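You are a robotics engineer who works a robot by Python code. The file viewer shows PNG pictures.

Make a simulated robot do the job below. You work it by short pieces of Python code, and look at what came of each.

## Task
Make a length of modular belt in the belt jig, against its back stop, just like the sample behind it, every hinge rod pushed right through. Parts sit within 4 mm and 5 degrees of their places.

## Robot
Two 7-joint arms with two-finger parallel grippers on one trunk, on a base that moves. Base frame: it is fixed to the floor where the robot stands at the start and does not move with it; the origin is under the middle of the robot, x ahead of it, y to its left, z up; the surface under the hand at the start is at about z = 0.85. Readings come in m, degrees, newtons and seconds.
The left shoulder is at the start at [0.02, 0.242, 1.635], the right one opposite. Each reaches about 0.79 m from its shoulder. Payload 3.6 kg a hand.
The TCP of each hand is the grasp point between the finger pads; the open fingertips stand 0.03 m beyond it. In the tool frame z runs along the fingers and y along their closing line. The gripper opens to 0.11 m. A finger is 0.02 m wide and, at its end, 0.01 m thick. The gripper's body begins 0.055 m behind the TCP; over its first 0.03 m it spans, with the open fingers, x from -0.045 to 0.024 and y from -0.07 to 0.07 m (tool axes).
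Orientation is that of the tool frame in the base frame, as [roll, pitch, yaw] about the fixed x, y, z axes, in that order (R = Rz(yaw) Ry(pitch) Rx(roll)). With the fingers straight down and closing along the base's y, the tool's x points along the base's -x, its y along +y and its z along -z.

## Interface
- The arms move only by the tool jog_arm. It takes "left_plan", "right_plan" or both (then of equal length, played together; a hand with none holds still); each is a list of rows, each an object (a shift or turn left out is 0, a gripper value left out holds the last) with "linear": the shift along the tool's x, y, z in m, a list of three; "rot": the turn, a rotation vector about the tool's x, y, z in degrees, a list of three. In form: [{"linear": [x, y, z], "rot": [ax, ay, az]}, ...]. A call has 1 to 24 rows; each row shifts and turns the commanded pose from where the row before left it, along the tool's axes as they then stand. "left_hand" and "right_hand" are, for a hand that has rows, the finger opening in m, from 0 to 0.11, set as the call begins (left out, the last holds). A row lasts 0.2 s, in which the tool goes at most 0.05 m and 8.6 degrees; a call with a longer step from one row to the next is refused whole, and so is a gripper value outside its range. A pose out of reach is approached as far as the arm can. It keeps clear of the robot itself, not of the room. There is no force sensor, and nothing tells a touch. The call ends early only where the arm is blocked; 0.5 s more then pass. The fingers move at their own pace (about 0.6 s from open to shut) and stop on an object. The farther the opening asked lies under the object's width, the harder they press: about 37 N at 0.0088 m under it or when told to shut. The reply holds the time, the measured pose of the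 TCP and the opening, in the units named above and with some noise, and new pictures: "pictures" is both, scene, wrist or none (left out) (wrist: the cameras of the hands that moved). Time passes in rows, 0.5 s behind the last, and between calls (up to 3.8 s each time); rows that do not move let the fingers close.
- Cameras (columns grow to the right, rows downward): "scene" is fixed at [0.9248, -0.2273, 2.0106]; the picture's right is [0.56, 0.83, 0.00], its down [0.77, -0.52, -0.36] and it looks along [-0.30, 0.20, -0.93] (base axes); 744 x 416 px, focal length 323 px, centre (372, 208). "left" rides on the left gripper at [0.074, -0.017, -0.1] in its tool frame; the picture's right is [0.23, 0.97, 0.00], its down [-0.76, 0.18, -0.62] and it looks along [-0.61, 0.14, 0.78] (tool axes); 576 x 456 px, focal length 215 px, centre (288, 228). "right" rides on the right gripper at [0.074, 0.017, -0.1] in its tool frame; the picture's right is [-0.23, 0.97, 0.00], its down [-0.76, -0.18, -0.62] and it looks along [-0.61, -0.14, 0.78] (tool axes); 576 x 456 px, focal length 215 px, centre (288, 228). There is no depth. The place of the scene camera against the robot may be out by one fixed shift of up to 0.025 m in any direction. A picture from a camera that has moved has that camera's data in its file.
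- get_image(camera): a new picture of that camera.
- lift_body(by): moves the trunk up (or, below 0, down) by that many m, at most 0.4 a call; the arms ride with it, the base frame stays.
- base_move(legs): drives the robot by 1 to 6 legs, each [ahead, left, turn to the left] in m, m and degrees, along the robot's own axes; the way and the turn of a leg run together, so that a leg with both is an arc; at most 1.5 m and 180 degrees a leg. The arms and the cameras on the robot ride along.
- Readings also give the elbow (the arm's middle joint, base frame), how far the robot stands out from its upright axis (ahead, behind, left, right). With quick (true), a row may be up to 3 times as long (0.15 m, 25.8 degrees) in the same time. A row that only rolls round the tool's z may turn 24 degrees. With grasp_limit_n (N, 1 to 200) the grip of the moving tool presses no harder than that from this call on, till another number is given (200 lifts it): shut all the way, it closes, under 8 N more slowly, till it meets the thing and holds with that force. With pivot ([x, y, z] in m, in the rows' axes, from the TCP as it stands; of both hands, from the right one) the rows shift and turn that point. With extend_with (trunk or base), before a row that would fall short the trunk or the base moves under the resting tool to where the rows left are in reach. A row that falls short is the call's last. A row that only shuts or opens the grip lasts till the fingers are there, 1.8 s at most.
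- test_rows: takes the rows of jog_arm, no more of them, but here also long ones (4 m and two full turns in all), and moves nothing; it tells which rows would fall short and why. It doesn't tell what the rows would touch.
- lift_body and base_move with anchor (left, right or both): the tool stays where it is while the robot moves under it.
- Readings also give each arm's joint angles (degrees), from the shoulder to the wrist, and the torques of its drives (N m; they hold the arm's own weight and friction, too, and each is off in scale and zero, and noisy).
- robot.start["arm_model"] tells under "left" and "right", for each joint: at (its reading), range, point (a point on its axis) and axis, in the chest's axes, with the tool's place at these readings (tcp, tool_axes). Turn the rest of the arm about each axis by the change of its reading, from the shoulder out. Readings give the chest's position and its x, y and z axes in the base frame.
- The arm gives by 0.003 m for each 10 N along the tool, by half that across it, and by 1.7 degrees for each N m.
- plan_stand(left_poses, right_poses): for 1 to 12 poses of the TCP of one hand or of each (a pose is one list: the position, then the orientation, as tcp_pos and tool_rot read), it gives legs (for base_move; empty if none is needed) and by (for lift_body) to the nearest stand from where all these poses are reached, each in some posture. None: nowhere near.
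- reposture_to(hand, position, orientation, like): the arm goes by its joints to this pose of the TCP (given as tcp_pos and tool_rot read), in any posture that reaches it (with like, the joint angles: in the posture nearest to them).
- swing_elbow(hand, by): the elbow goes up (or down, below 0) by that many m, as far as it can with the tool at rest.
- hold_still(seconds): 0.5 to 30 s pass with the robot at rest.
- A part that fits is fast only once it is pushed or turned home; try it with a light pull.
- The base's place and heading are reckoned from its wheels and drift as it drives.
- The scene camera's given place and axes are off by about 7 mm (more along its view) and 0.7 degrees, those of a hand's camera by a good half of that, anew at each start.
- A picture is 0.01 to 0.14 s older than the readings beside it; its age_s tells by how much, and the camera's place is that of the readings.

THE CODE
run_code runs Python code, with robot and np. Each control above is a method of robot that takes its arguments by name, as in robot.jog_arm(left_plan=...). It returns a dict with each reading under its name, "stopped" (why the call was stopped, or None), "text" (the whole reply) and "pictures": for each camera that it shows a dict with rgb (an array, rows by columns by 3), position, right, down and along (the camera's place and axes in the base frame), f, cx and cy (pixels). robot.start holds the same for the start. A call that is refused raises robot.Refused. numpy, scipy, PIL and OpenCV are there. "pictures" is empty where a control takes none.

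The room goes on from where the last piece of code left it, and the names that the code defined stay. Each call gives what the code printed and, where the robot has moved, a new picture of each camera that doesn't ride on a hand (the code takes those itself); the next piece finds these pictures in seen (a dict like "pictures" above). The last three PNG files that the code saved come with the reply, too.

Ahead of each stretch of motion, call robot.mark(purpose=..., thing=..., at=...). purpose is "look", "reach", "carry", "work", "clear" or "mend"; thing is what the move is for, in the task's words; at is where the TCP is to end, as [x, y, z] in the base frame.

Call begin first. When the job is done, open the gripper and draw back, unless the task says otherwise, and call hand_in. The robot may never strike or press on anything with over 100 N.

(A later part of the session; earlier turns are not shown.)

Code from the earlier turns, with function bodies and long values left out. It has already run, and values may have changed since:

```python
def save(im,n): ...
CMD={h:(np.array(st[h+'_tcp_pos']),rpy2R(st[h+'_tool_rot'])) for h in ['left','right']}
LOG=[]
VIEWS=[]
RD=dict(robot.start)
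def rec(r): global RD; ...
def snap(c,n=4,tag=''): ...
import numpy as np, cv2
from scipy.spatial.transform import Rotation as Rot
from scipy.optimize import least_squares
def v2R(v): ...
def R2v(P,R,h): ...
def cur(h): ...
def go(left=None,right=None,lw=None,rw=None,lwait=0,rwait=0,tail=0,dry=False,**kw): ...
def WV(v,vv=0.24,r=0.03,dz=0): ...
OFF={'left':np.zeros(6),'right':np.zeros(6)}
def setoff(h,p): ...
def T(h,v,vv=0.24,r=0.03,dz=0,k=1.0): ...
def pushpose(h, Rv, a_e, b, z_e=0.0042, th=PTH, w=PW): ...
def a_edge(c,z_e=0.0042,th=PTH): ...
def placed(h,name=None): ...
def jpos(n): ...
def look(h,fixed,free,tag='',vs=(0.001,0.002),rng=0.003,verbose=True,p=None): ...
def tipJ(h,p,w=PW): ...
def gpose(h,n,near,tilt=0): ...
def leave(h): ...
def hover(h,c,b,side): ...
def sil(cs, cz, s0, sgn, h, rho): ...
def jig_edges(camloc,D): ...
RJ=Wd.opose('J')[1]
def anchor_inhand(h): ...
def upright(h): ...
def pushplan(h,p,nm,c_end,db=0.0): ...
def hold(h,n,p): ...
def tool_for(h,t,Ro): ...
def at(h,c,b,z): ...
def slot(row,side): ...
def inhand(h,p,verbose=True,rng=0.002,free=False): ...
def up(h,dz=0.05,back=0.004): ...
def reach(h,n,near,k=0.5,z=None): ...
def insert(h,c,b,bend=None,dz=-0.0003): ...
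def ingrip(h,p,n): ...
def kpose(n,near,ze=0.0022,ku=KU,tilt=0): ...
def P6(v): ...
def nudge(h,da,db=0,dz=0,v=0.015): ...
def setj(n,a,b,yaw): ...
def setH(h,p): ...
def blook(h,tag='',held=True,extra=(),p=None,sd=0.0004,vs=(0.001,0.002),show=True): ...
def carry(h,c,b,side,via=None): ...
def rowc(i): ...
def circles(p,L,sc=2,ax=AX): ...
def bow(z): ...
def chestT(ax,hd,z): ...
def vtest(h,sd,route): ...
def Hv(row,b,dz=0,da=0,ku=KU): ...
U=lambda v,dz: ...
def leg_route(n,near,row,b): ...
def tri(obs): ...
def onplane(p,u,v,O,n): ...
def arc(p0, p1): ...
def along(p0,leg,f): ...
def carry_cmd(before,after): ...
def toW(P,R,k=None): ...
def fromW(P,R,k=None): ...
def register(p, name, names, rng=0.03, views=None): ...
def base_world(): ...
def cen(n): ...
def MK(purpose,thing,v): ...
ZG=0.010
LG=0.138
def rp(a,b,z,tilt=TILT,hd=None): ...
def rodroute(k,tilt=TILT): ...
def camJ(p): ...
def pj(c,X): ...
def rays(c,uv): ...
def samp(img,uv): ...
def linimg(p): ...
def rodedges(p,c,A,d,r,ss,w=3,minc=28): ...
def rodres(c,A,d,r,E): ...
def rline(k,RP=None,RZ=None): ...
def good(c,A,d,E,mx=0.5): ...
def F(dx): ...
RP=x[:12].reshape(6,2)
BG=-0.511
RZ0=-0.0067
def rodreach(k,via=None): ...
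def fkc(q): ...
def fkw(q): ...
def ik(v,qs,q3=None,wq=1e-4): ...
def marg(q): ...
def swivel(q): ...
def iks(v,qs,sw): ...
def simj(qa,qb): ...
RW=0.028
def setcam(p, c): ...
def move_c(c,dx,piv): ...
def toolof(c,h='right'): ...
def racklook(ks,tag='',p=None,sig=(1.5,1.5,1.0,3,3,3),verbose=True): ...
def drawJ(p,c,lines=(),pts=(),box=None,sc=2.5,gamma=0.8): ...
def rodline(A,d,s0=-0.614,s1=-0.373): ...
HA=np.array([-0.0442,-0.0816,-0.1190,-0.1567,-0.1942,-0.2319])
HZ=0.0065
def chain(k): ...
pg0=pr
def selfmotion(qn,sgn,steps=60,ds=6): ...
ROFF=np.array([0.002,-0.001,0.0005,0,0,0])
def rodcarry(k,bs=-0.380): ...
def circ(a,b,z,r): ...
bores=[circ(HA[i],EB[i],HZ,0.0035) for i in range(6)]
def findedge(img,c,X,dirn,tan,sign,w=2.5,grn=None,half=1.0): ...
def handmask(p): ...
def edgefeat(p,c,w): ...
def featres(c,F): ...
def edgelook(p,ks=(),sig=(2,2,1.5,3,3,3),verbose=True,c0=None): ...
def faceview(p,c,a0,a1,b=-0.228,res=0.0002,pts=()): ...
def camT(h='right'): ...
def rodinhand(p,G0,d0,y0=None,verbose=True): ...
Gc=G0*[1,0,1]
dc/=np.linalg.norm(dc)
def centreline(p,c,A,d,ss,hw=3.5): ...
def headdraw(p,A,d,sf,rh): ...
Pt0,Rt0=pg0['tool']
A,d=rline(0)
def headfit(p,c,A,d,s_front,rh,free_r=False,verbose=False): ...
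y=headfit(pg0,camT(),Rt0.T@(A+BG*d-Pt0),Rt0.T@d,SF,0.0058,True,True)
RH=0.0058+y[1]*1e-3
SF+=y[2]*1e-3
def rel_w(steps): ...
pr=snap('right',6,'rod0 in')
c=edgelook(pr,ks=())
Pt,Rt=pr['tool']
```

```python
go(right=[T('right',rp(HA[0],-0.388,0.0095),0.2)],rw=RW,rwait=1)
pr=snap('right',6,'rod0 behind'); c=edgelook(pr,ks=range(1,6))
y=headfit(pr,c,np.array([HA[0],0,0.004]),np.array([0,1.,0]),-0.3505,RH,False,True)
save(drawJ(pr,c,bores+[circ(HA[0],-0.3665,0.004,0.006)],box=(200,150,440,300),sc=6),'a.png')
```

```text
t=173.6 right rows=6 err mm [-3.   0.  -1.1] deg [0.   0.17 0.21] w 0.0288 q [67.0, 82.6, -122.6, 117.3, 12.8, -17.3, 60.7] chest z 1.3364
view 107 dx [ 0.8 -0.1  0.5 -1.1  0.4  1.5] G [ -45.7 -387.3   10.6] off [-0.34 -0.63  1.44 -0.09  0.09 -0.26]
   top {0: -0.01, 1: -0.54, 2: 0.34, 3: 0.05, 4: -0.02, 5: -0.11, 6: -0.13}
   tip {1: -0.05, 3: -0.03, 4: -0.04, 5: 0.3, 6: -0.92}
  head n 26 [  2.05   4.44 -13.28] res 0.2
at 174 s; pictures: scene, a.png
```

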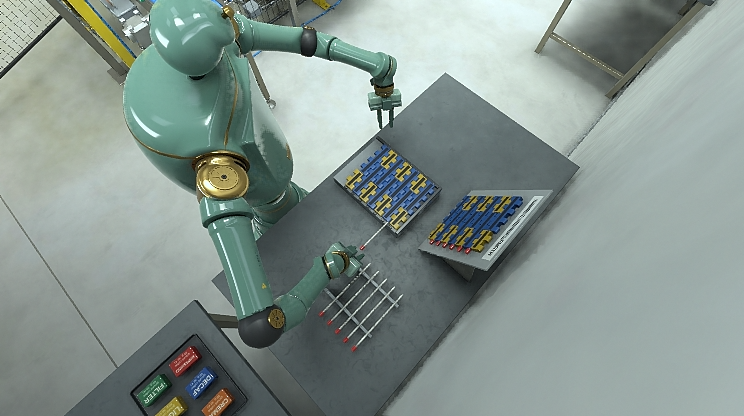

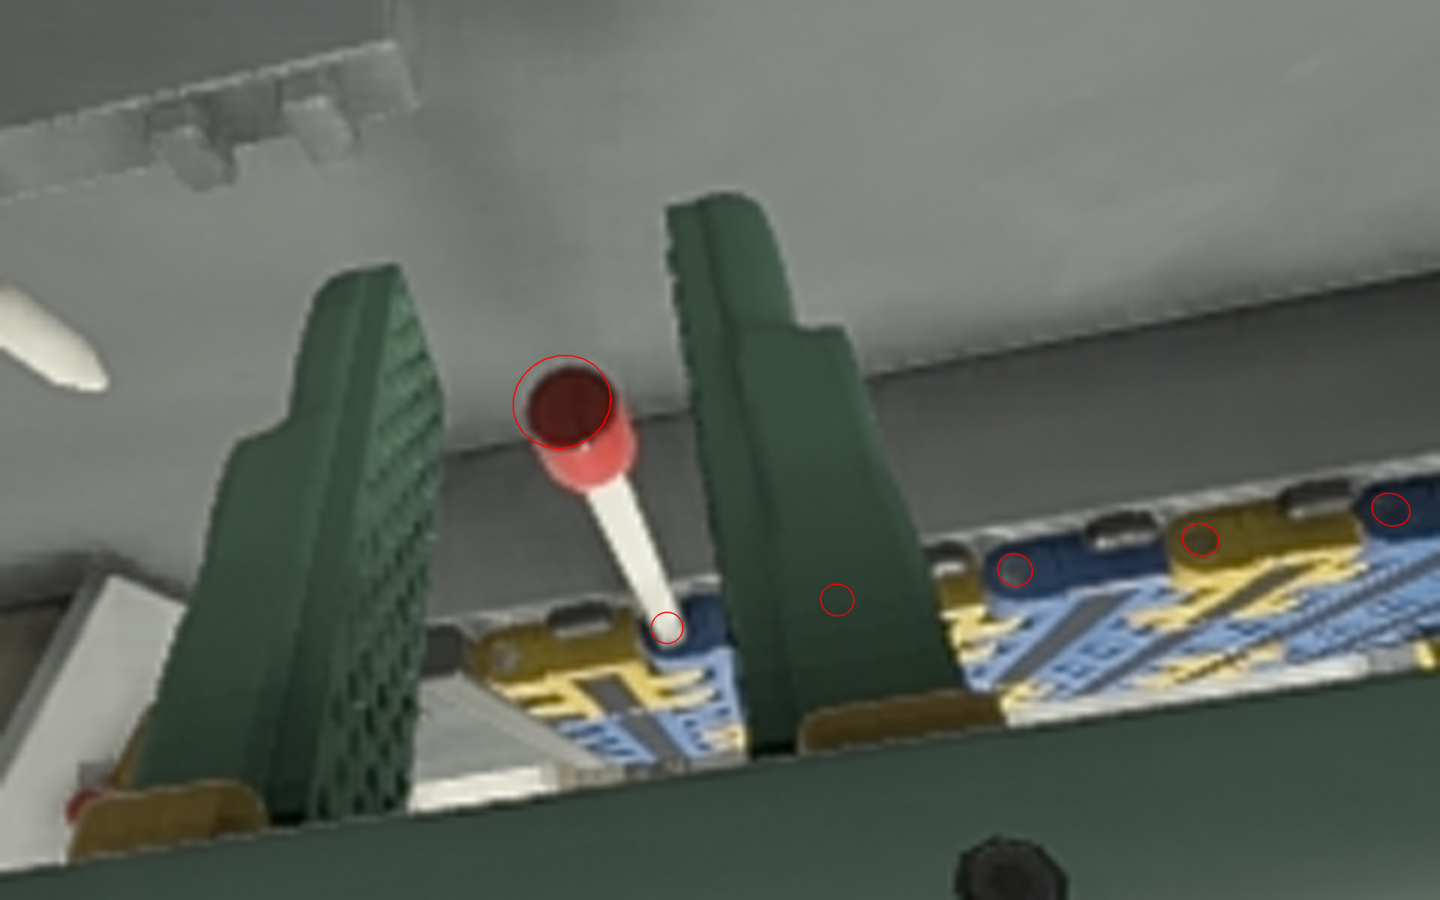

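```python
MK('work','hinge rod',rp(HA[0],-0.258,0.0095))
go(right=[T('right',rp(HA[0]-0.0006,-0.378,0.0097),0.035,0.002),T('right',rp(HA[0],-0.280,0.0105),0.07,0.002),T('right',rp(HA[0],-0.263,0.0105),0.035)],rw=0.0,rwait=1)
pr=snap('right',6,'rod0 pushed'); c=edgelook(pr,ks=())
save(drawJ(pr,c,bores,box=(200,150,440,300),sc=6),'a.png')
ps=snap('scene',8,'rod0 pushed'); ps['stand']=VIEWS[0]['stand']; cs=camJ(ps)
def topview(p,c,a0,a1,b0,b1,z,res=0.0002,grid=0.01,gamma=0.8):
    bs=np.arange(b0,b1,res); as_=np.arange(a1,a0,-res); B,A=np.meshgrid(bs,as_)
    uv,_=pj(c,np.stack([A,B,0*A+z],-1)); uv=(uv-0.5).astype(np.float32)
    im=cv2.remap(p['rgb'].astype(np.float32),uv[...,0],uv[...,1],cv2.INTER_CUBIC); im=(255*(np.clip(im,0,255)/255)**gamma).astype(np.uint8); ov=im.copy()
    if grid:
        for x in np.arange(np.ceil(b0/grid)*grid,b1,grid):
            k=int(round((x-b0)/res)); cv2.line(ov,(k,0),(k,im.shape[0]),(255,255,255),1); cv2.putText(im,f'{x*1000:.0f}',(k+2,12),0,0.4,(255,0,0),1)
        for y in np.arange(np.ceil(a0/grid)*grid,a1,grid):
            k=int(round((a1-y)/res)); cv2.line(ov,(0,k),(im.shape[1],k),(255,255,255),1); cv2.putText(im,f'{y*1000:.0f}',(2,k-2),0,0.4,(255,0,0),1)
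    return cv2.addWeighted(ov,0.25,im,0.75,0)
save(topview(ps,cs,-0.12,0.02,-0.30,-0.16,0.0065),'b.png')
```

```text
t=176.6 right rows=12 err mm [ 0.4 -0.9 -1.1] deg [-0.1  -0.06 -0.21] w 0.0 q [76.3, 62.2, -124.0, 107.9, 30.5, -25.4, 62.7] chest z 1.3366
view 108 dx [ 3.1 -1.9  0.  -0.1  0.6 -1.8] G [ -41.9 -263.5    9. ] off [ 1.96 -0.63 -0.01 -0.27 -0.04 -0.17]
   top {1: -0.05, 2: -0.05, 3: -0.2, 4: -0.23, 5: -0.44}
   tip {2: 0.34, 3: -0.32, 4: -0.12, 5: 0.35}
at 177 s; pictures: scene, a.png, b.png
```

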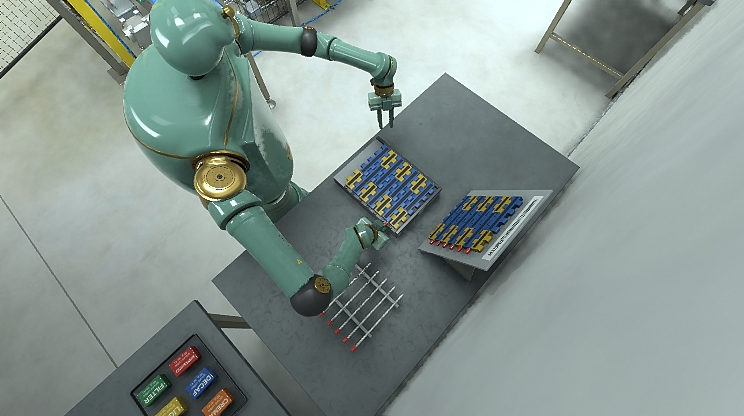

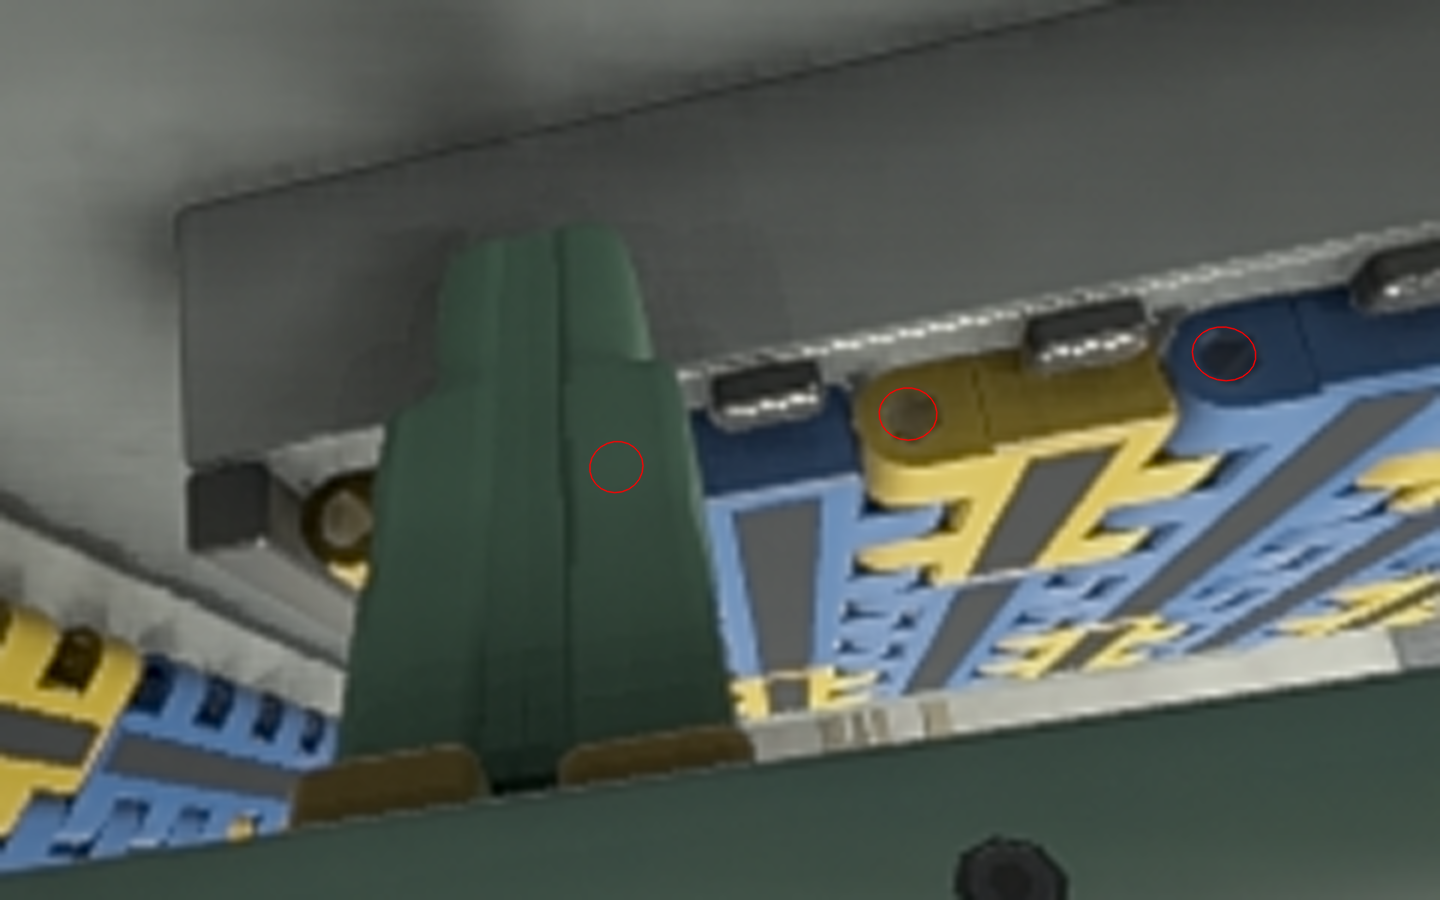

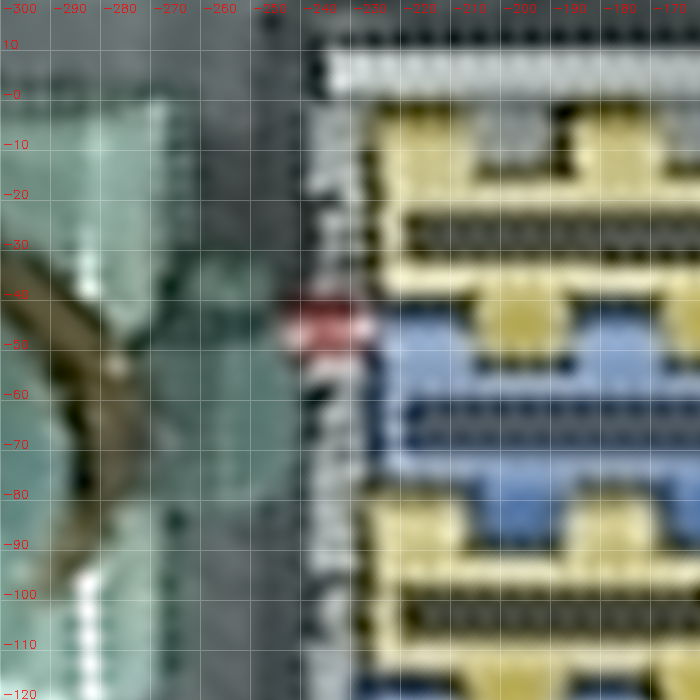

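```python
tq0=np.array(RD['right_joint torques'])
go(right=rel_w([(-0.0008,0.0052,0,0.015,0)]))
print(np.round(np.array(RD['right_joint torques'])-tq0,2))
pr=snap('right',6,'rod0 home'); c=edgelook(pr,ks=())
ps=snap('scene',8,'rod0 home'); ps['stand']=VIEWS[0]['stand']; cs=camJ(ps)
save(topview(ps,cs,-0.12,0.02,-0.30,-0.16,0.0065),'b.png')
save(drawJ(pr,c,bores,box=(200,150,440,300),sc=6),'a.png')
```

```text
t=177.3 right rows=2 err mm [ 2.  -1.4 -0.3] deg [-0.12  0.02 -0.26] w 0.0 q [76.4, 61.6, -123.9, 107.7, 31.1, -25.7, 62.8] chest z 1.3366
[ 1.11 -0.95 -0.34 -0.35  0.12  0.14 -0.07]
view 110 dx [ 1.9 -0.2 -0.6 -0.1  0.4 -4.1] G [ -42.8 -259.9    9.6] off [ 2.2  -2.22  0.52 -0.53 -0.   -0.23]
   top {0: -0.71, 1: 0.09, 2: -0.01, 3: -0.19, 4: -0.31, 5: -0.51}
   tip {2: 0.34, 3: -0.24, 4: -0.25, 5: 0.21}
at 177 s; pictures: scene, b.png, a.png
```

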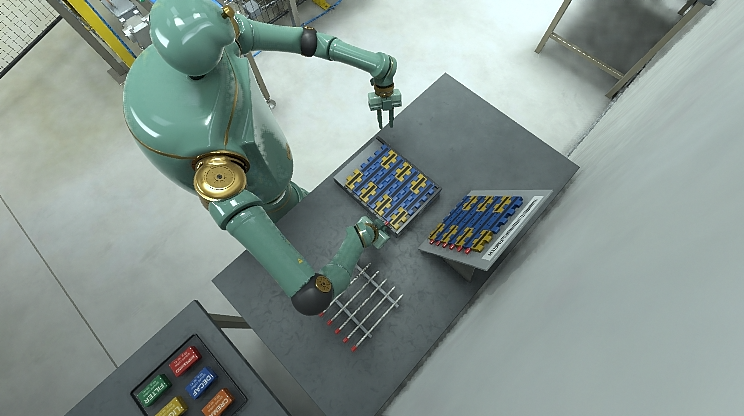

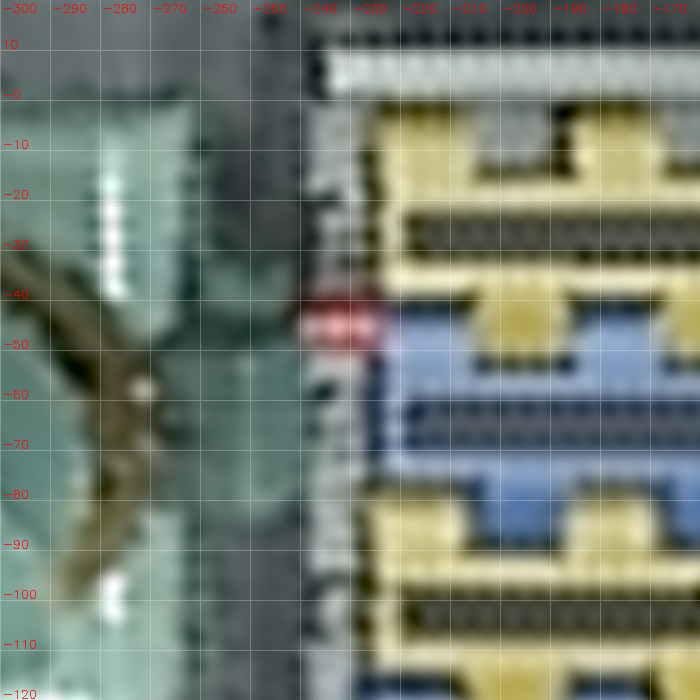

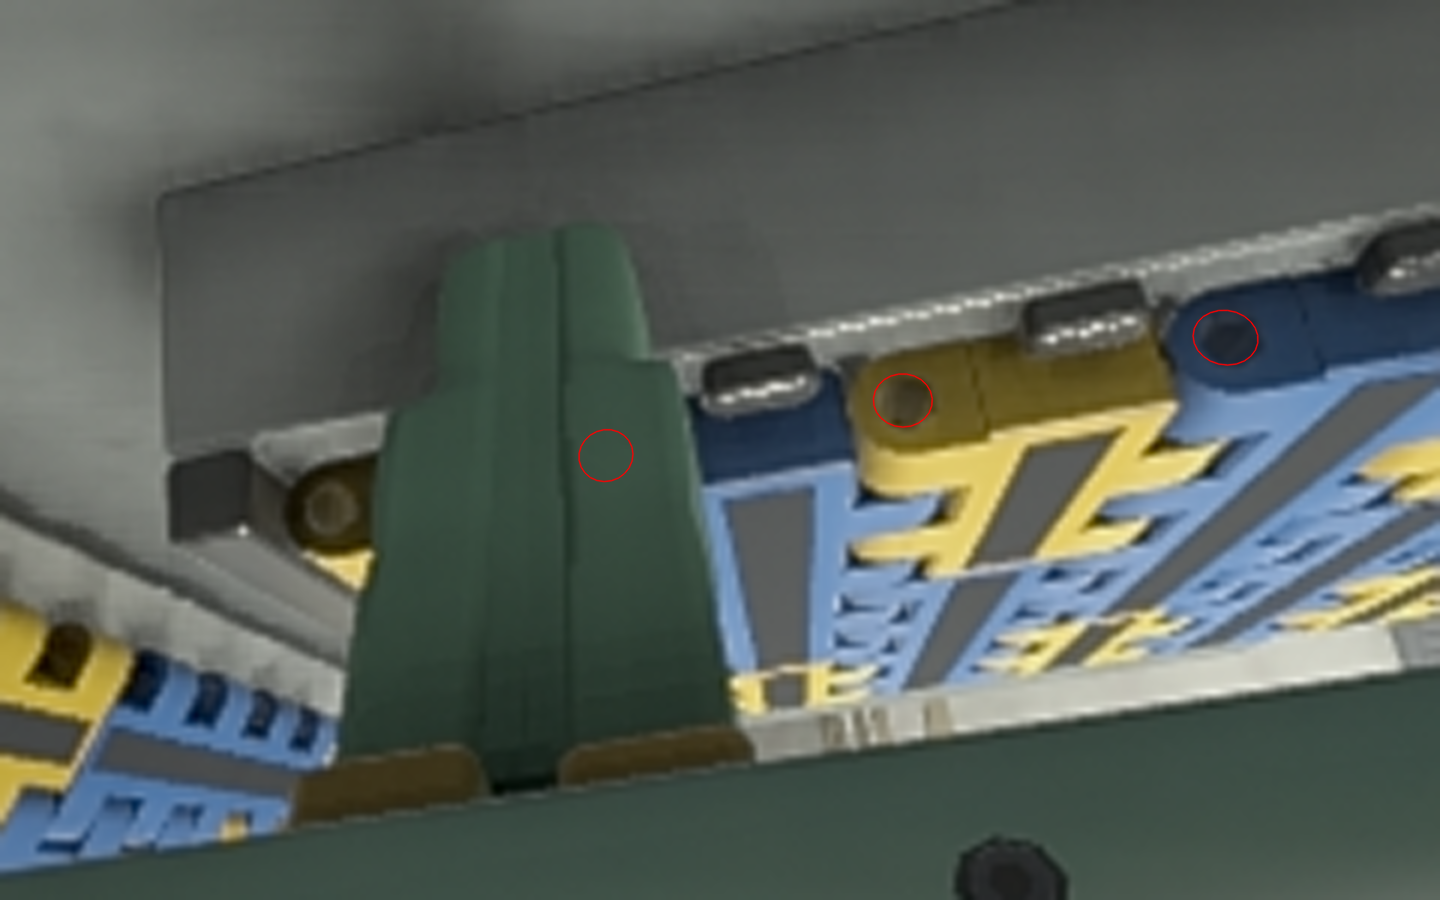

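```python
ims=[topview(VIEWS[i],VIEWS[i]['cj'],-0.125,-0.045,-0.235,-0.195,0.013,res=0.0001,grid=0.005) for i in (106,108,110)]
save(np.hstack(ims),'a.png')
d=(VIEWS[111]['rgb']-VIEWS[109]['rgb']); q=dict(VIEWS[111]); q['rgb']=np.clip(128+3*d,0,255)
save(topview(q,cs,-0.15,0.02,-0.30,0.02,0.013,res=0.00025,gamma=1,grid=0.02),'b.png')
```

```text
at 177 s; pictures: a.png, b.png
```

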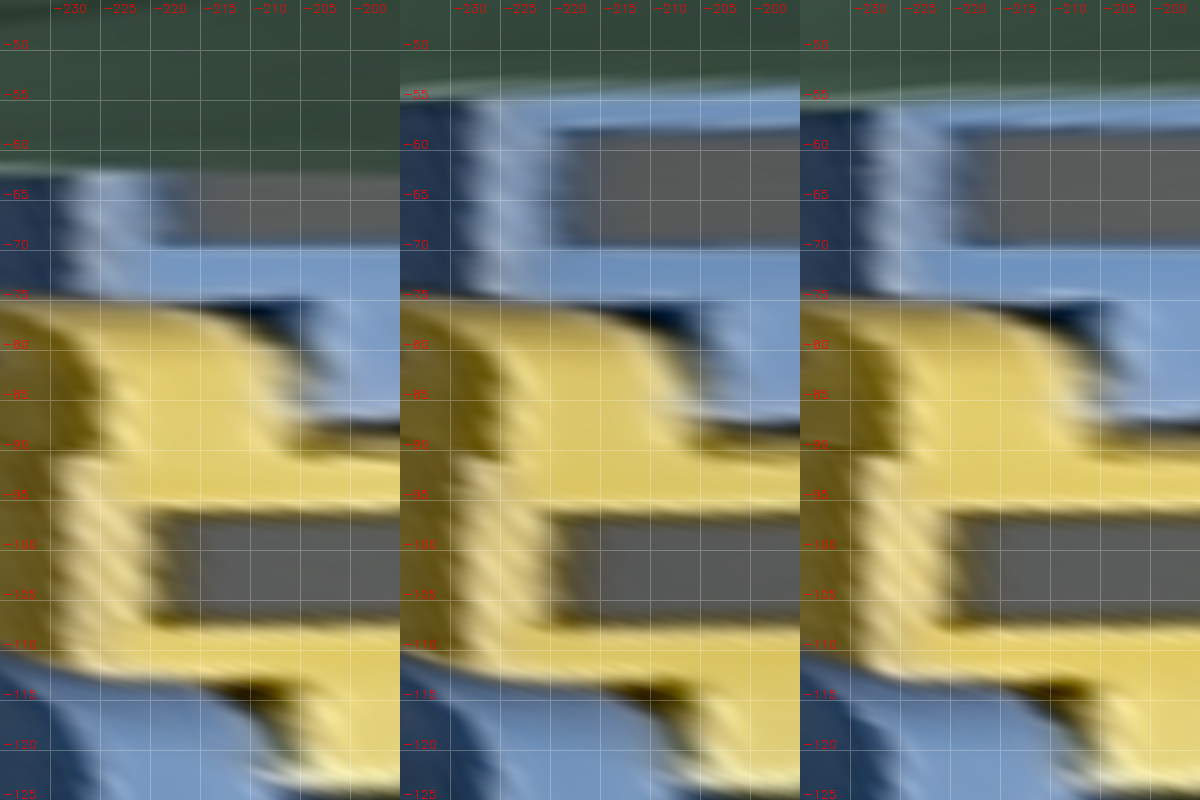

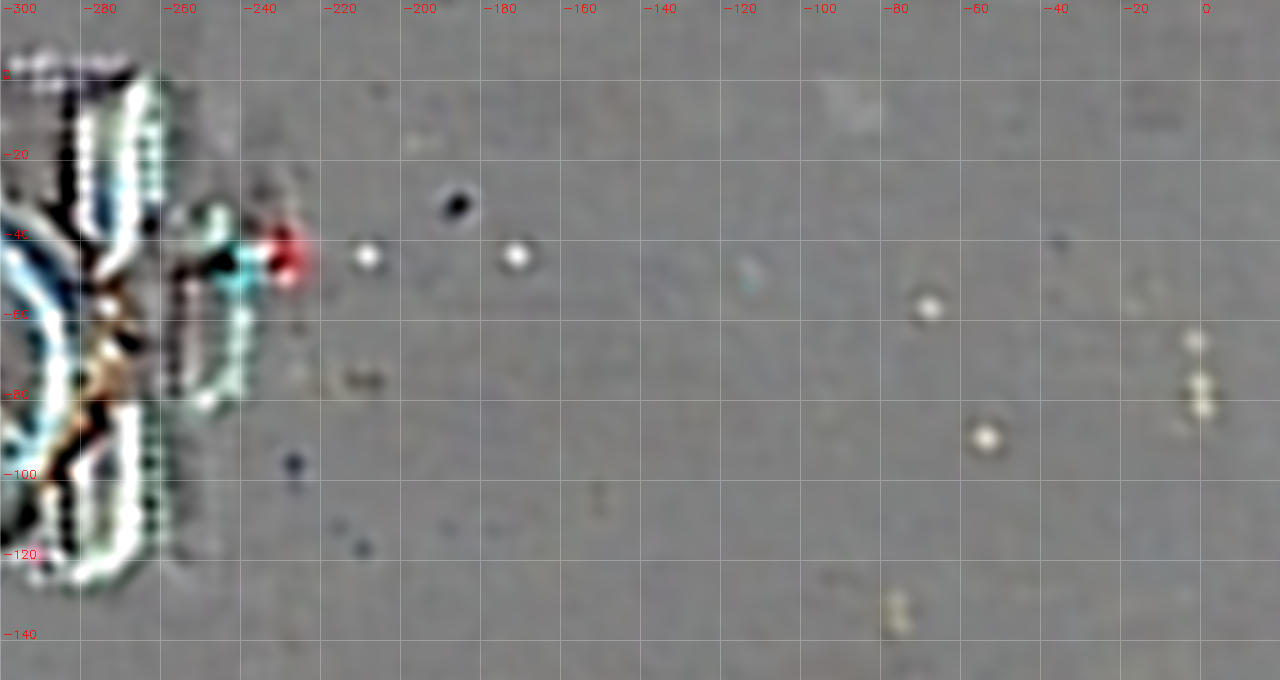

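```python
Cc=np.array(RD['chest position']); Rc=np.array(RD['chest axes']).T
def jac(q):
    P,R,_=fkw(q); Jm=np.zeros((6,7))
    for j in range(7):
        P2,R2,_=fkw(q+np.eye(7)[j]*0.01); Jm[:3,j]=(P2-P)/0.01; Jm[3:,j]=Rot.from_matrix(R2@R.T).as_rotvec()/0.01
    return P,R,Jm
def follow(q,route,n=15,W_=np.ones(7)):
    q=np.array(q,float); P,R,_=fkw(q); a_=R2v(P,R,'right'); out=[]
    for b_ in route:
        for f_ in np.linspace(0,1,n+1)[1:]:
            v=a_+(b_-a_)*f_
            for _ in range(2):
                P,R,Jm=jac(q); e=np.r_[v[:3]-P,Rot.from_matrix(v2R(v)@R.T).as_rotvec()]
                q=q+W_*(np.linalg.pinv(Jm*W_,rcond=1e-4)@e)
        a_=b_; out.append(q.copy())
    return out
for q in follow([42.0,56.9,-61.1,126.1,84.8,-105.1,90.2],[rp(RP[0,0],BG+0.01,0.045),rp(RP[0,0],BG,0.016)]): print(np.round(q),round(swivel(q)))
print('log'); 
for L in LOG[-10:]:
    q=np.array(L['right_joint angles']); print(L['time'],q,round(swivel(q)),L['right_elbow'])
```

```text
[  47.  102. -108.  119.  -16.    1.   71.] 37
[  72.  100. -134.  114.  -16.    2.   67.] 37
log
155.3 [ 115.4   -3.3 -144.7  113.9  103.1  -36.2  168.2] 34 [0.5478, -0.0368, 1.4337]
158.0 [  42.    56.9  -61.1  126.1   84.8 -105.1   90.2] 105 [0.7665, -0.2832, 1.1967]
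160.2 [  70.7  101.2 -132.4  114.7  -17.9    2.6   68.5] 37 [0.7651, -0.4696, 1.3281]
164.0 [ 12.6  93.5 -82.4 110.1  76.3  11.9 -25.3] 25 [0.7853, -0.4216, 1.3285]
168.0 [  79.7   79.4 -136.2  116.8    6.8  -18.5   70.7] 49 [0.7984, -0.3569, 1.2915]
169.5 [  72.3   73.8 -125.1  114.6   18.2  -22.4   64.7] 55 [0.7949, -0.329, 1.2803]
171.3 [  76.2   61.2 -124.5  107.5   29.1  -25.5   64.9] 61 [0.7873, -0.2627, 1.27]
173.6 [  67.    82.6 -122.6  117.3   12.8  -17.3   60.7] 50 [0.793, -0.3771, 1.2957]
176.6 [  76.3   62.2 -124.   107.9   30.5  -25.4   62.7] 61 [0.7898, -0.2667, 1.2703]
177.3 [  76.4   61.6 -123.9  107.7   31.1  -25.7   62.8] 61 [0.7907, -0.2624, 1.272]
at 177 s; pictures: none, as the robot has not moved
```

```python
def cyc(k):
    ar=RP[k,0]; ah=HA[k]
    return [rp(ar,BG+0.01,0.045),rp(ar,BG,RZ0),rp(ar,BG+0.008,0.024),rp(ah,-0.38,HZ),rp(ah,-0.26,HZ),rp(ah,-0.388,0.01),rp(ah,-0.258,0.01),rp(ah+0.01,-0.29,0.035)]
qn=np.array(RD['right_joint angles'])
vs_=rp(HA[0]+0.008,-0.285,0.03)
qs_=follow(qn,[vs_])[0]; print(np.round(qs_),swivel(qs_),fkw(qs_)[2][3])
for sw in (120,145):
    q=qs_
    for s_ in np.linspace(swivel(qs_),sw,6)[1:]: q,e=iks(vs_,q,s_)
    print('start',sw,np.round(q),np.round(fkw(q)[2][3],3))
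    for k in range(1,6):
        Q=follow(q,cyc(k),n=6); q=Q[-1]
        print(k,'sw',[round(swivel(x)) for x in Q],'marg',round(min(marg(x) for x in Q)),'q6',[round(x[5]) for x in Q],'q2',round(max(x[1] for x in Q)),'elb z',round(min(fkw(x)[2][3][2] for x in Q),3))
```

```text
[  82.   67. -128.  112.   34.  -24.   58.] 59.637277828252664 [ 0.01681406 -0.59562983  0.39847348]
start 120 [ -5.  46. -12. 112.  67. -68.   6.] [-0.11  -0.673  0.219]
1 sw [82, 82, 82, 103, 131, 100, 130, 122] marg 7 q6 [-48, -45, -46, -53, -70, -51, -70, -70] q2 54 elb z 0.187
2 sw [83, 83, 82, 107, 136, 103, 135, 127] marg 11 q6 [-50, -48, -48, -55, -73, -53, -73, -73] q2 58 elb z 0.177
3 sw [83, 84, 83, 112, 144, 108, 143, 135] marg 13 q6 [-53, -51, -51, -57, -76, -55, -76, -77] q2 62 elb z 0.166
4 sw [84, 87, 84, 119, 153, 115, 153, 144] marg 9 q6 [-56, -56, -55, -59, -78, -57, -79, -80] q2 66 elb z 0.157
5 sw [85, 90, 87, 133, 164, 128, 164, 157] marg 7 q6 [-60, -62, -60, -60, -80, -59, -81, -83] q2 69 elb z 0.151
start 145 [ -7.  26.   4. 112.  68. -87.  -4.] [-0.185 -0.639  0.162]
1 sw [115, 117, 116, 136, 158, 134, 157, 151] marg 22 q6 [-81, -78, -80, -80, -87, -79, -87, -91] q2 33 elb z 0.142
2 sw [120, 122, 121, 144, 168, 141, 168, 162] marg 17 q6 [-87, -84, -85, -83, -90, -82, -91, -96] q2 35 elb z 0.135
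3 sw [128, 131, 129, 157, -176, 154, -176, 178] marg 13 q6 [-94, -91, -93, -86, -93, -86, -94, -100] q2 36 elb z 0.136
4 sw [141, 144, 142, 180, -152, 176, -152, -157] marg 2 q6 [-105, -101, -104, -92, -94, -92, -95, -104] q2 34 elb z 0.158
5 sw [162, 164, 164, -140, -116, -143, -115, -119] marg -25 q6 [-120, -111, -117, -99, -91, -101, -92, -102] q2 30 elb z 0.183
at 177 s; pictures: none, as the robot has not moved
```

```python
MK('clear','hinge rod',vs_)
go(right=rel_w([(0,0.0015,0,0.01,0.0),(0,-0.008,0.004,0.08,0.004)])+[T('right',vs_,0.12)])
r=rec(robot.swing_elbow(hand='right',by=-0.18)); print(r['right_joint angles'],r['right_elbow'],r['stopped'],np.round(np.array(r['right_tcp_pos'])-fromW(*CMD['right'])[0],4), r['time'])
Cc=np.array(RD['chest position']); Rc=np.array(RD['chest axes']).T; print(swivel(np.array(r['right_joint angles'])))
pr=snap('right',6,'after swing'); c=edgelook(pr,ks=())
save(drawJ(pr,c,bores,box=(200,130,500,300),sc=5),'a.png')
ps=snap('scene',8,'rod0 done'); ps['stand']=VIEWS[0]['stand']; cs=camJ(ps)
save(topview(ps,cs,-0.12,0.02,-0.30,-0.16,0.0065),'b.png')
```

```text
t=178.5 right rows=4 err mm [-0.4  0.6  0.7] deg [ 0.11 -0.04 -0.16] w 0.0 q [81.9, 67.4, -127.8, 112.6, 34.6, -24.9, 57.1] chest z 1.3366
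[-4.5, 46.5, -13.0, 112.6, 67.4, -67.7, 6.5] [0.6946, -0.3993, 1.1132] None [ 0.0004 -0.0003  0.0009] 181.2
119.30422336540941
view 112 dx [ 0.4  0.3 -0.2  0.  -1.8  1.1] G [ -35.9 -283.5   31.3] off [ 2.18 -0.68  1.84 -0.22 -0.13 -0.13]
   top {1: -0.19, 2: -0.02, 3: -0.02, 4: -0.12, 5: -0.11, 6: -0.89}
   tip {2: 0.08, 3: -0.36, 4: 0.06, 5: 0.4, 6: -1.4}
at 181 s; pictures: scene, a.png, b.png
```

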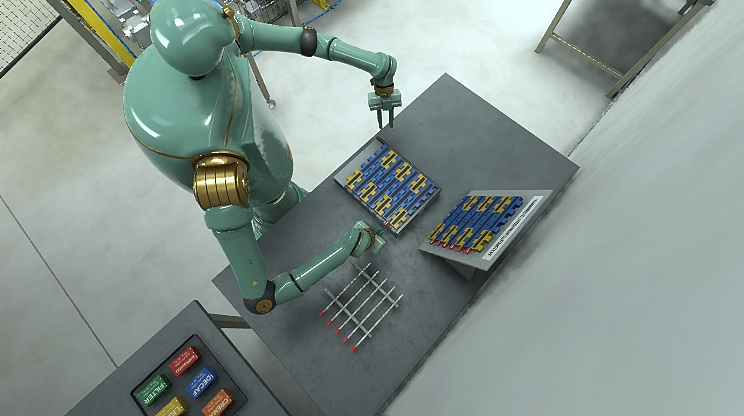

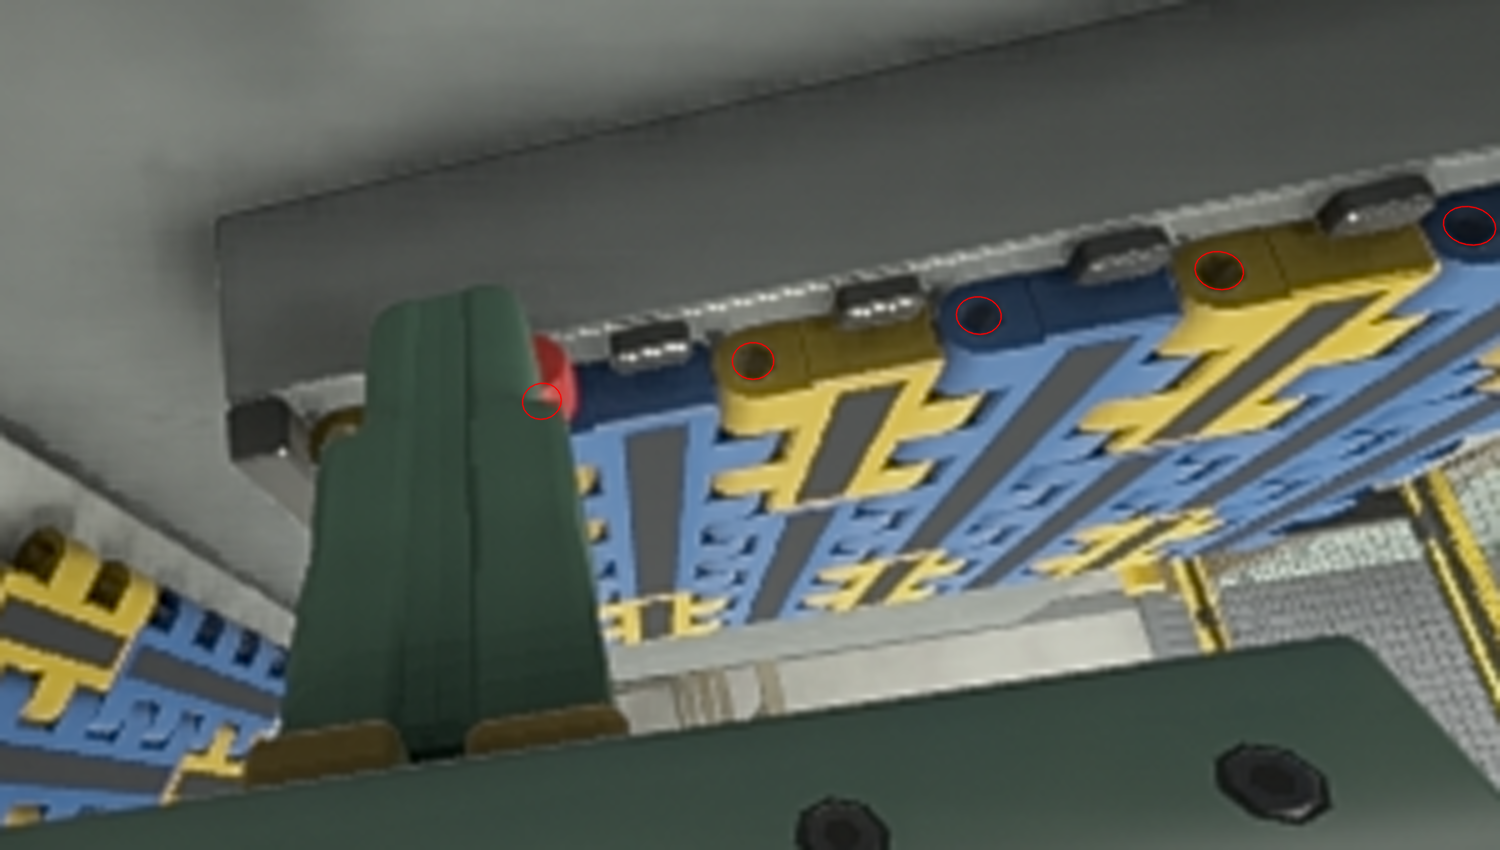

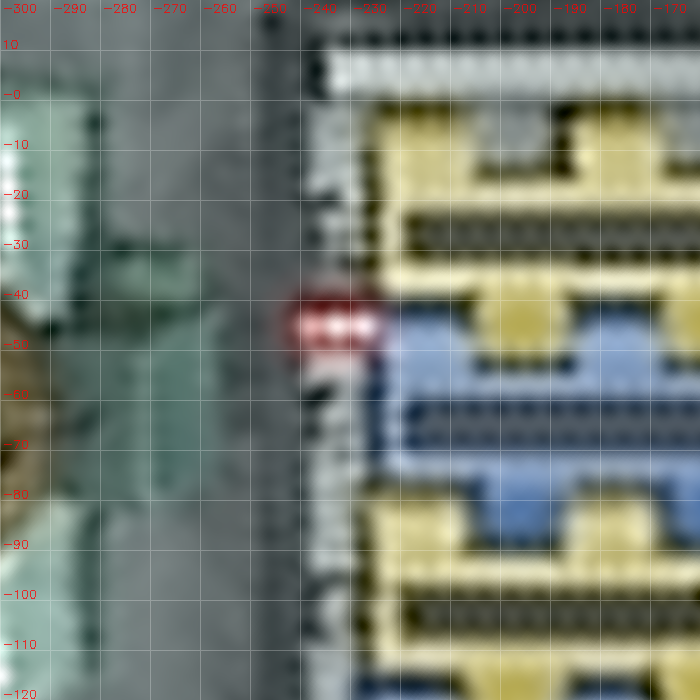

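```python
def rod_hover(k,pre=()):
    OFF['right']=np.array([0.002,-0.0012,0.001,0,0,0])
    w=list(pre)+[T('right',rp(RP[k,0],BG+0.012,0.042),0.24,0.022),T('right',rp(RP[k,0],BG,0.016),0.1)]
    t_=go(right=w,rw=RW,dry=True)
    if 'short' in t_: print(t_); return None
    MK('reach','hinge rod',rp(RP[k,0],BG,RZ0)); go(right=w,rw=RW)
    return racklook(range(k,6),f'rod{k} hover',sig=(2,2,1.2,3,3,3))
def rod_down(k):
    go(right=[T('right',rp(RP[k,0],BG,RZ0),0.05)])
    p=racklook(range(k,6),f'rod{k} grasp',sig=(2,2,1.2,3,3,3)); Pt,Rt=p['tool']; A,d=rline(k)
    G0=Rt.T@(A+BG*d-Pt); d0=Rt.T@d; print('rod in tool',np.round(G0*1000,2),np.round(d0,4))
    y=headfit(p,camT(),G0,d0,SF,RH,False,True)
    return p,G0,d0,y
pr=rod_hover(1)
save(drawJ(pr,pr['cj'],[rodline(*rline(k)) for k in range(1,6)],box=(0,0,576,340),sc=2),'a.png')
```

```text
t=182.9 right rows=7 err mm [-0.2 -2.3 -3.4] deg [-0.02  0.08 -0.04] w 0.0278 q [-52.3, 47.8, 28.4, 107.5, 99.0, -52.4, -43.0] chest z 1.3353
view 114 {1: 108, 2: 33, 3: 39, 4: 46, 5: 42} res 0.08 dx [ 2.  -0.   1.4 -2.  -1.3  1. ] G [  11.1 -511.    14. ] off [ 1.63 -1.24 -1.01 -0.01 -0.03  0.06]
at 183 s; pictures: scene, a.png
```

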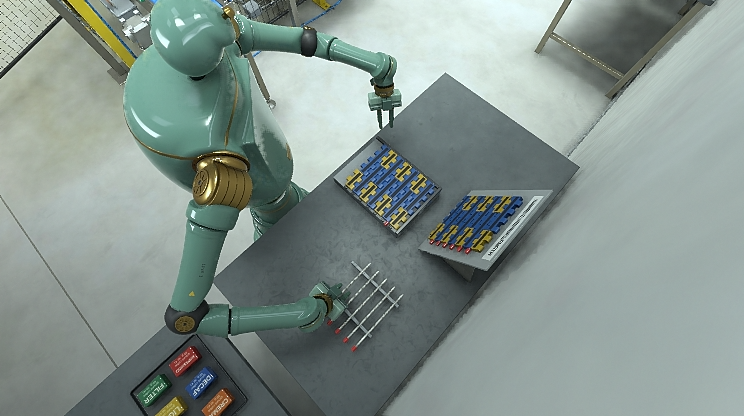

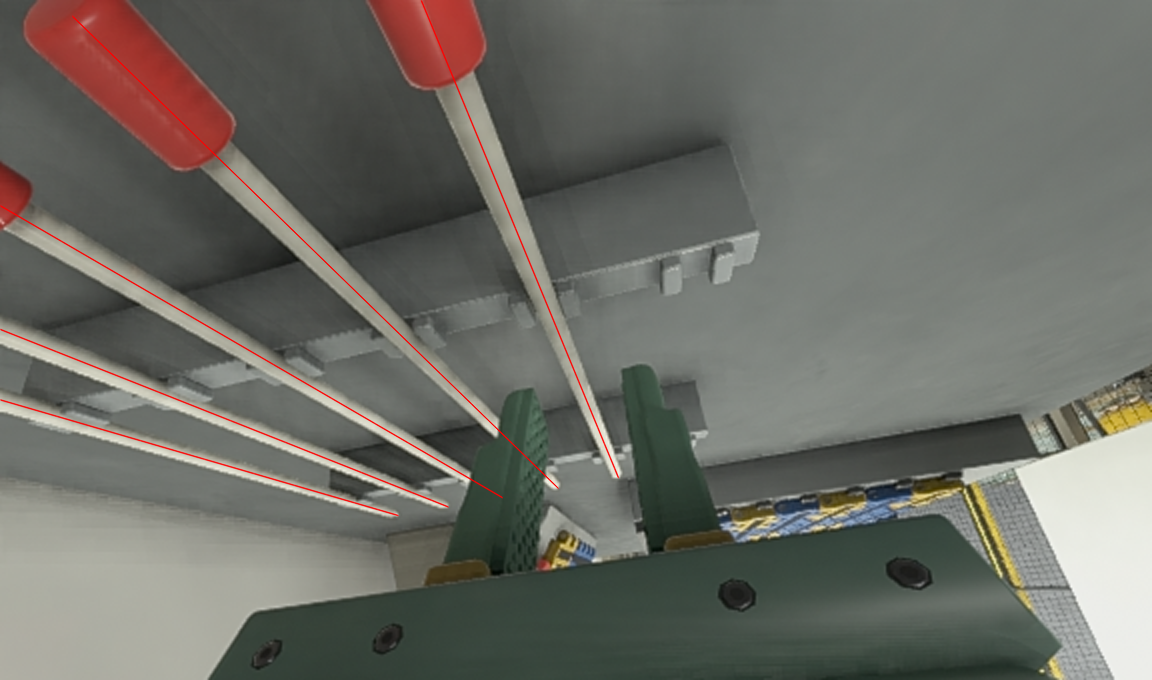

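```python
HZ2=0.0070
def rod_carry(k,G0,d0,y0):
    global Gc,dc,Y0
    Gc=G0*[1,0,1]; dc=d0*[1,0,1]; dc/=np.linalg.norm(dc); Y0=y0
    OFF['right']=ROFF.copy(); w=rodcarry(k); w[-1][0][2]+=HZ2-HZ
    t_=go(right=w,rw=0.002,rwait=2,dry=True)
    if 'short' in t_: print(t_); return None
    MK('carry','hinge rod',rp(HA[k],-0.380,HZ)); go(right=w,rw=0.002,rwait=2)
    return rod_check(k,'standoff',range(k+1,6))
def rod_check(k,tag,ks=()):
    p=snap('right',6,f'rod{k} {tag}'); c=edgelook(p,ks=ks); y=headfit(p,camT(),Gc,dc,SF,RH,False,True)
    Pt,Rt=p['tool']; p['G']=Pt+Rt@Gc; p['tip']=Pt+Rt@(Gc+LG*dc)
    print('G',np.round(p['G']*1000,1),'tip',np.round(p['tip']*1000,1),'bore',HA[k]*1000,'head vs rack',np.round(y-Y0,2))
    return p
def side_check(p):
    Pt,Rt=p['tool']; A_=Pt+Rt@Gc; d_=Rt@dc
    ps=snap('scene',6,'chk'); ps['stand']=VIEWS[0]['stand']; o,n=centreline(ps,camJ(ps),A_,d_,np.arange(0.05,0.126,0.0125),2); print('scene',np.round(o,1),np.round(n,2))
    pl=snap('left',4,'chk'); blook('left',held=False,p=pl,vs=(0.003,0.004),show=False); cl=camJ(pl)
    o,n=centreline(pl,cl,A_,d_,np.arange(0.03,0.126,0.0125)); print('left',np.round(o,1),np.round(n,2))
    u=pj(cl,A_+0.04*d_)[0].round().astype(int)
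    return drawJ(pl,cl,[[A_+s*d_ for s in np.linspace(-0.103,0.138,12)]],box=(u[0]-60,u[1]-25,u[0]+60,u[1]+25),sc=10)
pg,G0,d0,y0=rod_down(1)
if abs(G0[1])<0.002:
    pr=rod_carry(1,G0,d0,y0)
    save(faceview(pr,pr['cj'],-0.25,-0.03,res=0.00015,pts=[pr['tip'][[0,2]]]),'a.png'); save(side_check(pr),'b.png')
```

```text
t=183.8 right rows=3 err mm [-1.7 -0.7 -0.3] deg [-0.03  0.02 -0.18] w 0.0278 q [-49.0, 47.1, 24.5, 104.4, 98.0, -51.3, -45.2] chest z 1.3353
view 115 {1: 108, 2: 15, 3: 34, 4: 47, 5: 42} res 0.1 dx [ 2.1 -0.  -0.3 -2.7 -0.1 -0.9] G [  10.5 -510.2   -5.5] off [ 0.56 -0.69  0.17 -0.05 -0.09  0.1 ]
rod in tool [ 1.27 -0.91 10.57] [-0.8385 -0.0007  0.5449]
  head n 25 [ 0.01 -0.05  0.6 ] res 0.07
t=186.2 right rows=9 err mm [1.4 0.1 1.3] deg [ 0.   -0.   -0.09] w 0.0045 q [-32.0, 42.7, 3.0, 122.1, 62.9, -59.1, -4.1] chest z 1.336
view 116 dx [ 1.8 -1.4  0.4 -0.1 -0.8  0.4] G [ -81.  -379.     7.9] off [ 2.35  0.12  1.43 -0.16  0.04  0.02]
   top {2: 0.05, 3: -0.01, 4: -0.12, 5: -0.13, 6: -0.18}
   tip {3: 0.05, 4: -0.07, 5: 0.26, 6: -0.64}
  head n 24 [-0.01  0.26  0.35] res 0.05
G [ -81.  -379.7    6.8] tip [ -80.6 -241.7    6.8] bore -81.60000000000001 head vs rack [-0.02  0.31 -0.25]
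scene [ 0.  -0.   0.1 -0.2  0.3  0.2  0.5] [ 0.98 -0.   -0.22]
view 118 n 140 res 0.23 vn [ 4.9  0.2 -0.8] [-0.26  0.07 -0.22] off [ 8.79 -5.81 -5.36 -0.34 -0.11  0.66]
left [0.8 0.5 0.7 0.6 0.4 0.5 0.4 0.8] [ 0.48 -0.    0.88]
at 186 s; pictures: scene, a.png, b.png
```

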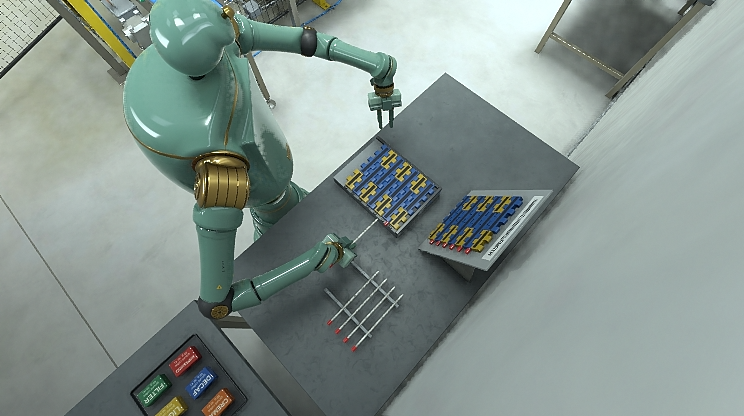

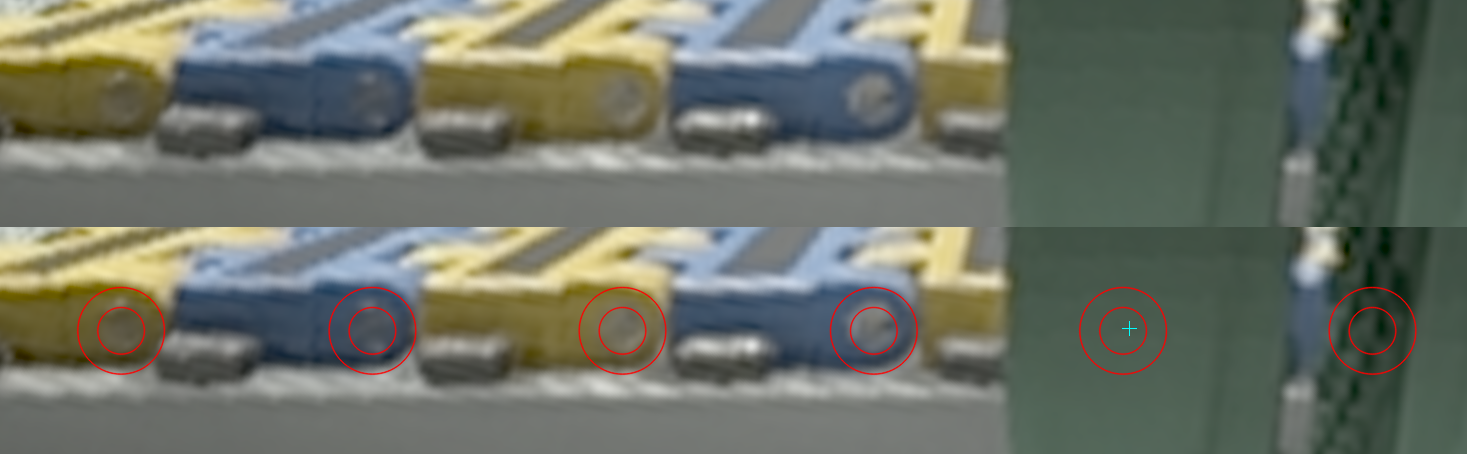

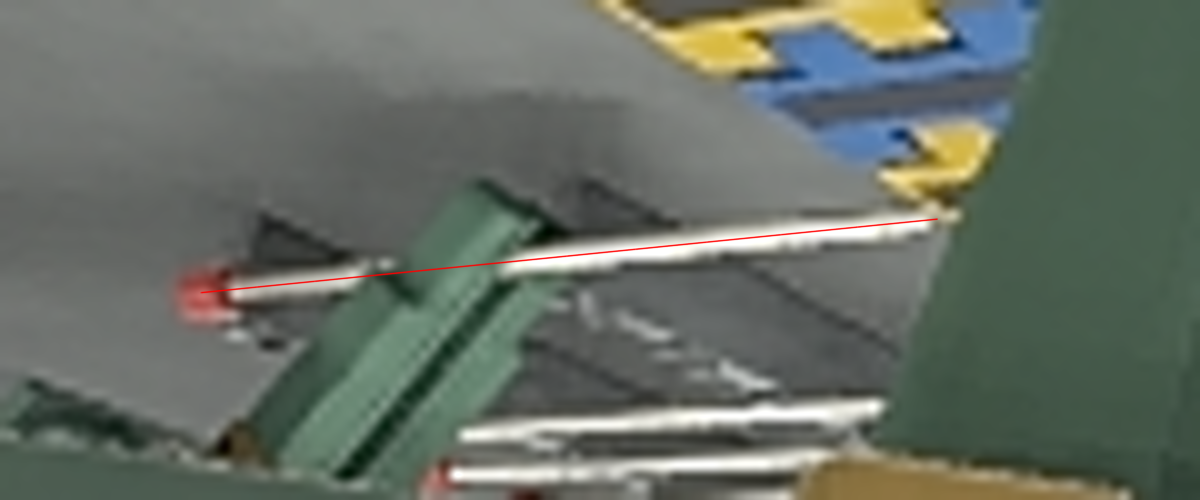

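```python
def rod_feed(k,p,da,dz):
    Pt,Rt=p['tool']; gb=(Pt+Rt[:,2]*ZG)[1]; db=-0.2595-gb
    MK('work','hinge rod',rp(HA[k],-0.2595,HZ))
    go(right=rel_w([(da,0.007,dz,0.04,0.002),(da,0.03,dz,0.04,0.002),(da,db,dz,0.075,0)]))
    return rod_check(k,'fed')
def rod_back(k):
    go(right=[T('right',rp(HA[k],-0.388,0.0098),0.2)],rw=RW,rwait=1)
    p=snap('right',6,f'rod{k} behind'); c=edgelook(p,ks=range(k+1,6))
    save(drawJ(p,c,bores+[circ(HA[k],-0.3655,0.0047,0.006)],box=(200,150,440,300),sc=5),'a.png'); return p
pr=rod_feed(1,pr,-0.0007,0.0004)
y=headfit(pr,camT(),Gc,dc,SF,RH)
if abs(y[2]-Y0[2])<2 and pr['G'][1]>-0.264: pr=rod_back(1)
```

```text
t=188.6 right rows=10 err mm [0.2 0.  0.1] deg [0.08 0.1  0.06] w 0.0045 q [-5.5, 33.5, -12.8, 113.3, 58.1, -73.9, 7.3] chest z 1.3342
view 119 dx [ 2.1 -0.6 -0.5  0.1  2.1  0.4] G [ -81.4 -260.     7.7] off [ 2.74 -0.26  0.79 -0.09  0.02 -0.2 ]
   top {0: 0.02, 2: 0.05, 3: -0.47, 4: -0.11, 5: -0.24, 6: -0.32}
   tip {3: -0.0, 4: -0.14, 5: 0.77, 6: -1.01}
  head n 24 [-0.03 -0.77  0.46] res 0.06
G [ -81.4 -260.7    6.5] tip [ -81.5 -122.7    6.5] bore -81.60000000000001 head vs rack [-0.03 -0.73 -0.14]
t=190.5 right rows=6 err mm [ 0.3 -1.7  2.9] deg [0.18 0.22 0.03] w 0.0284 q [-35.2, 43.2, 5.2, 123.5, 63.7, -58.1, -5.1] chest z 1.3363
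view 120 dx [ 2.2 -0.7 -0.9  0.1  1.2 -0.4] G [ -82.4 -389.9   12.2] off [ 2.41 -2.27  3.15 -0.19  0.15 -0.26]
   top {0: 0.25, 1: -0.14, 2: -0.75, 3: 0.15, 4: -0.09, 5: -0.07, 6: -0.11}
   tip {2: 0.06, 4: -0.12, 5: 0.31, 6: -0.54}
at 191 s; pictures: scene, a.png
```

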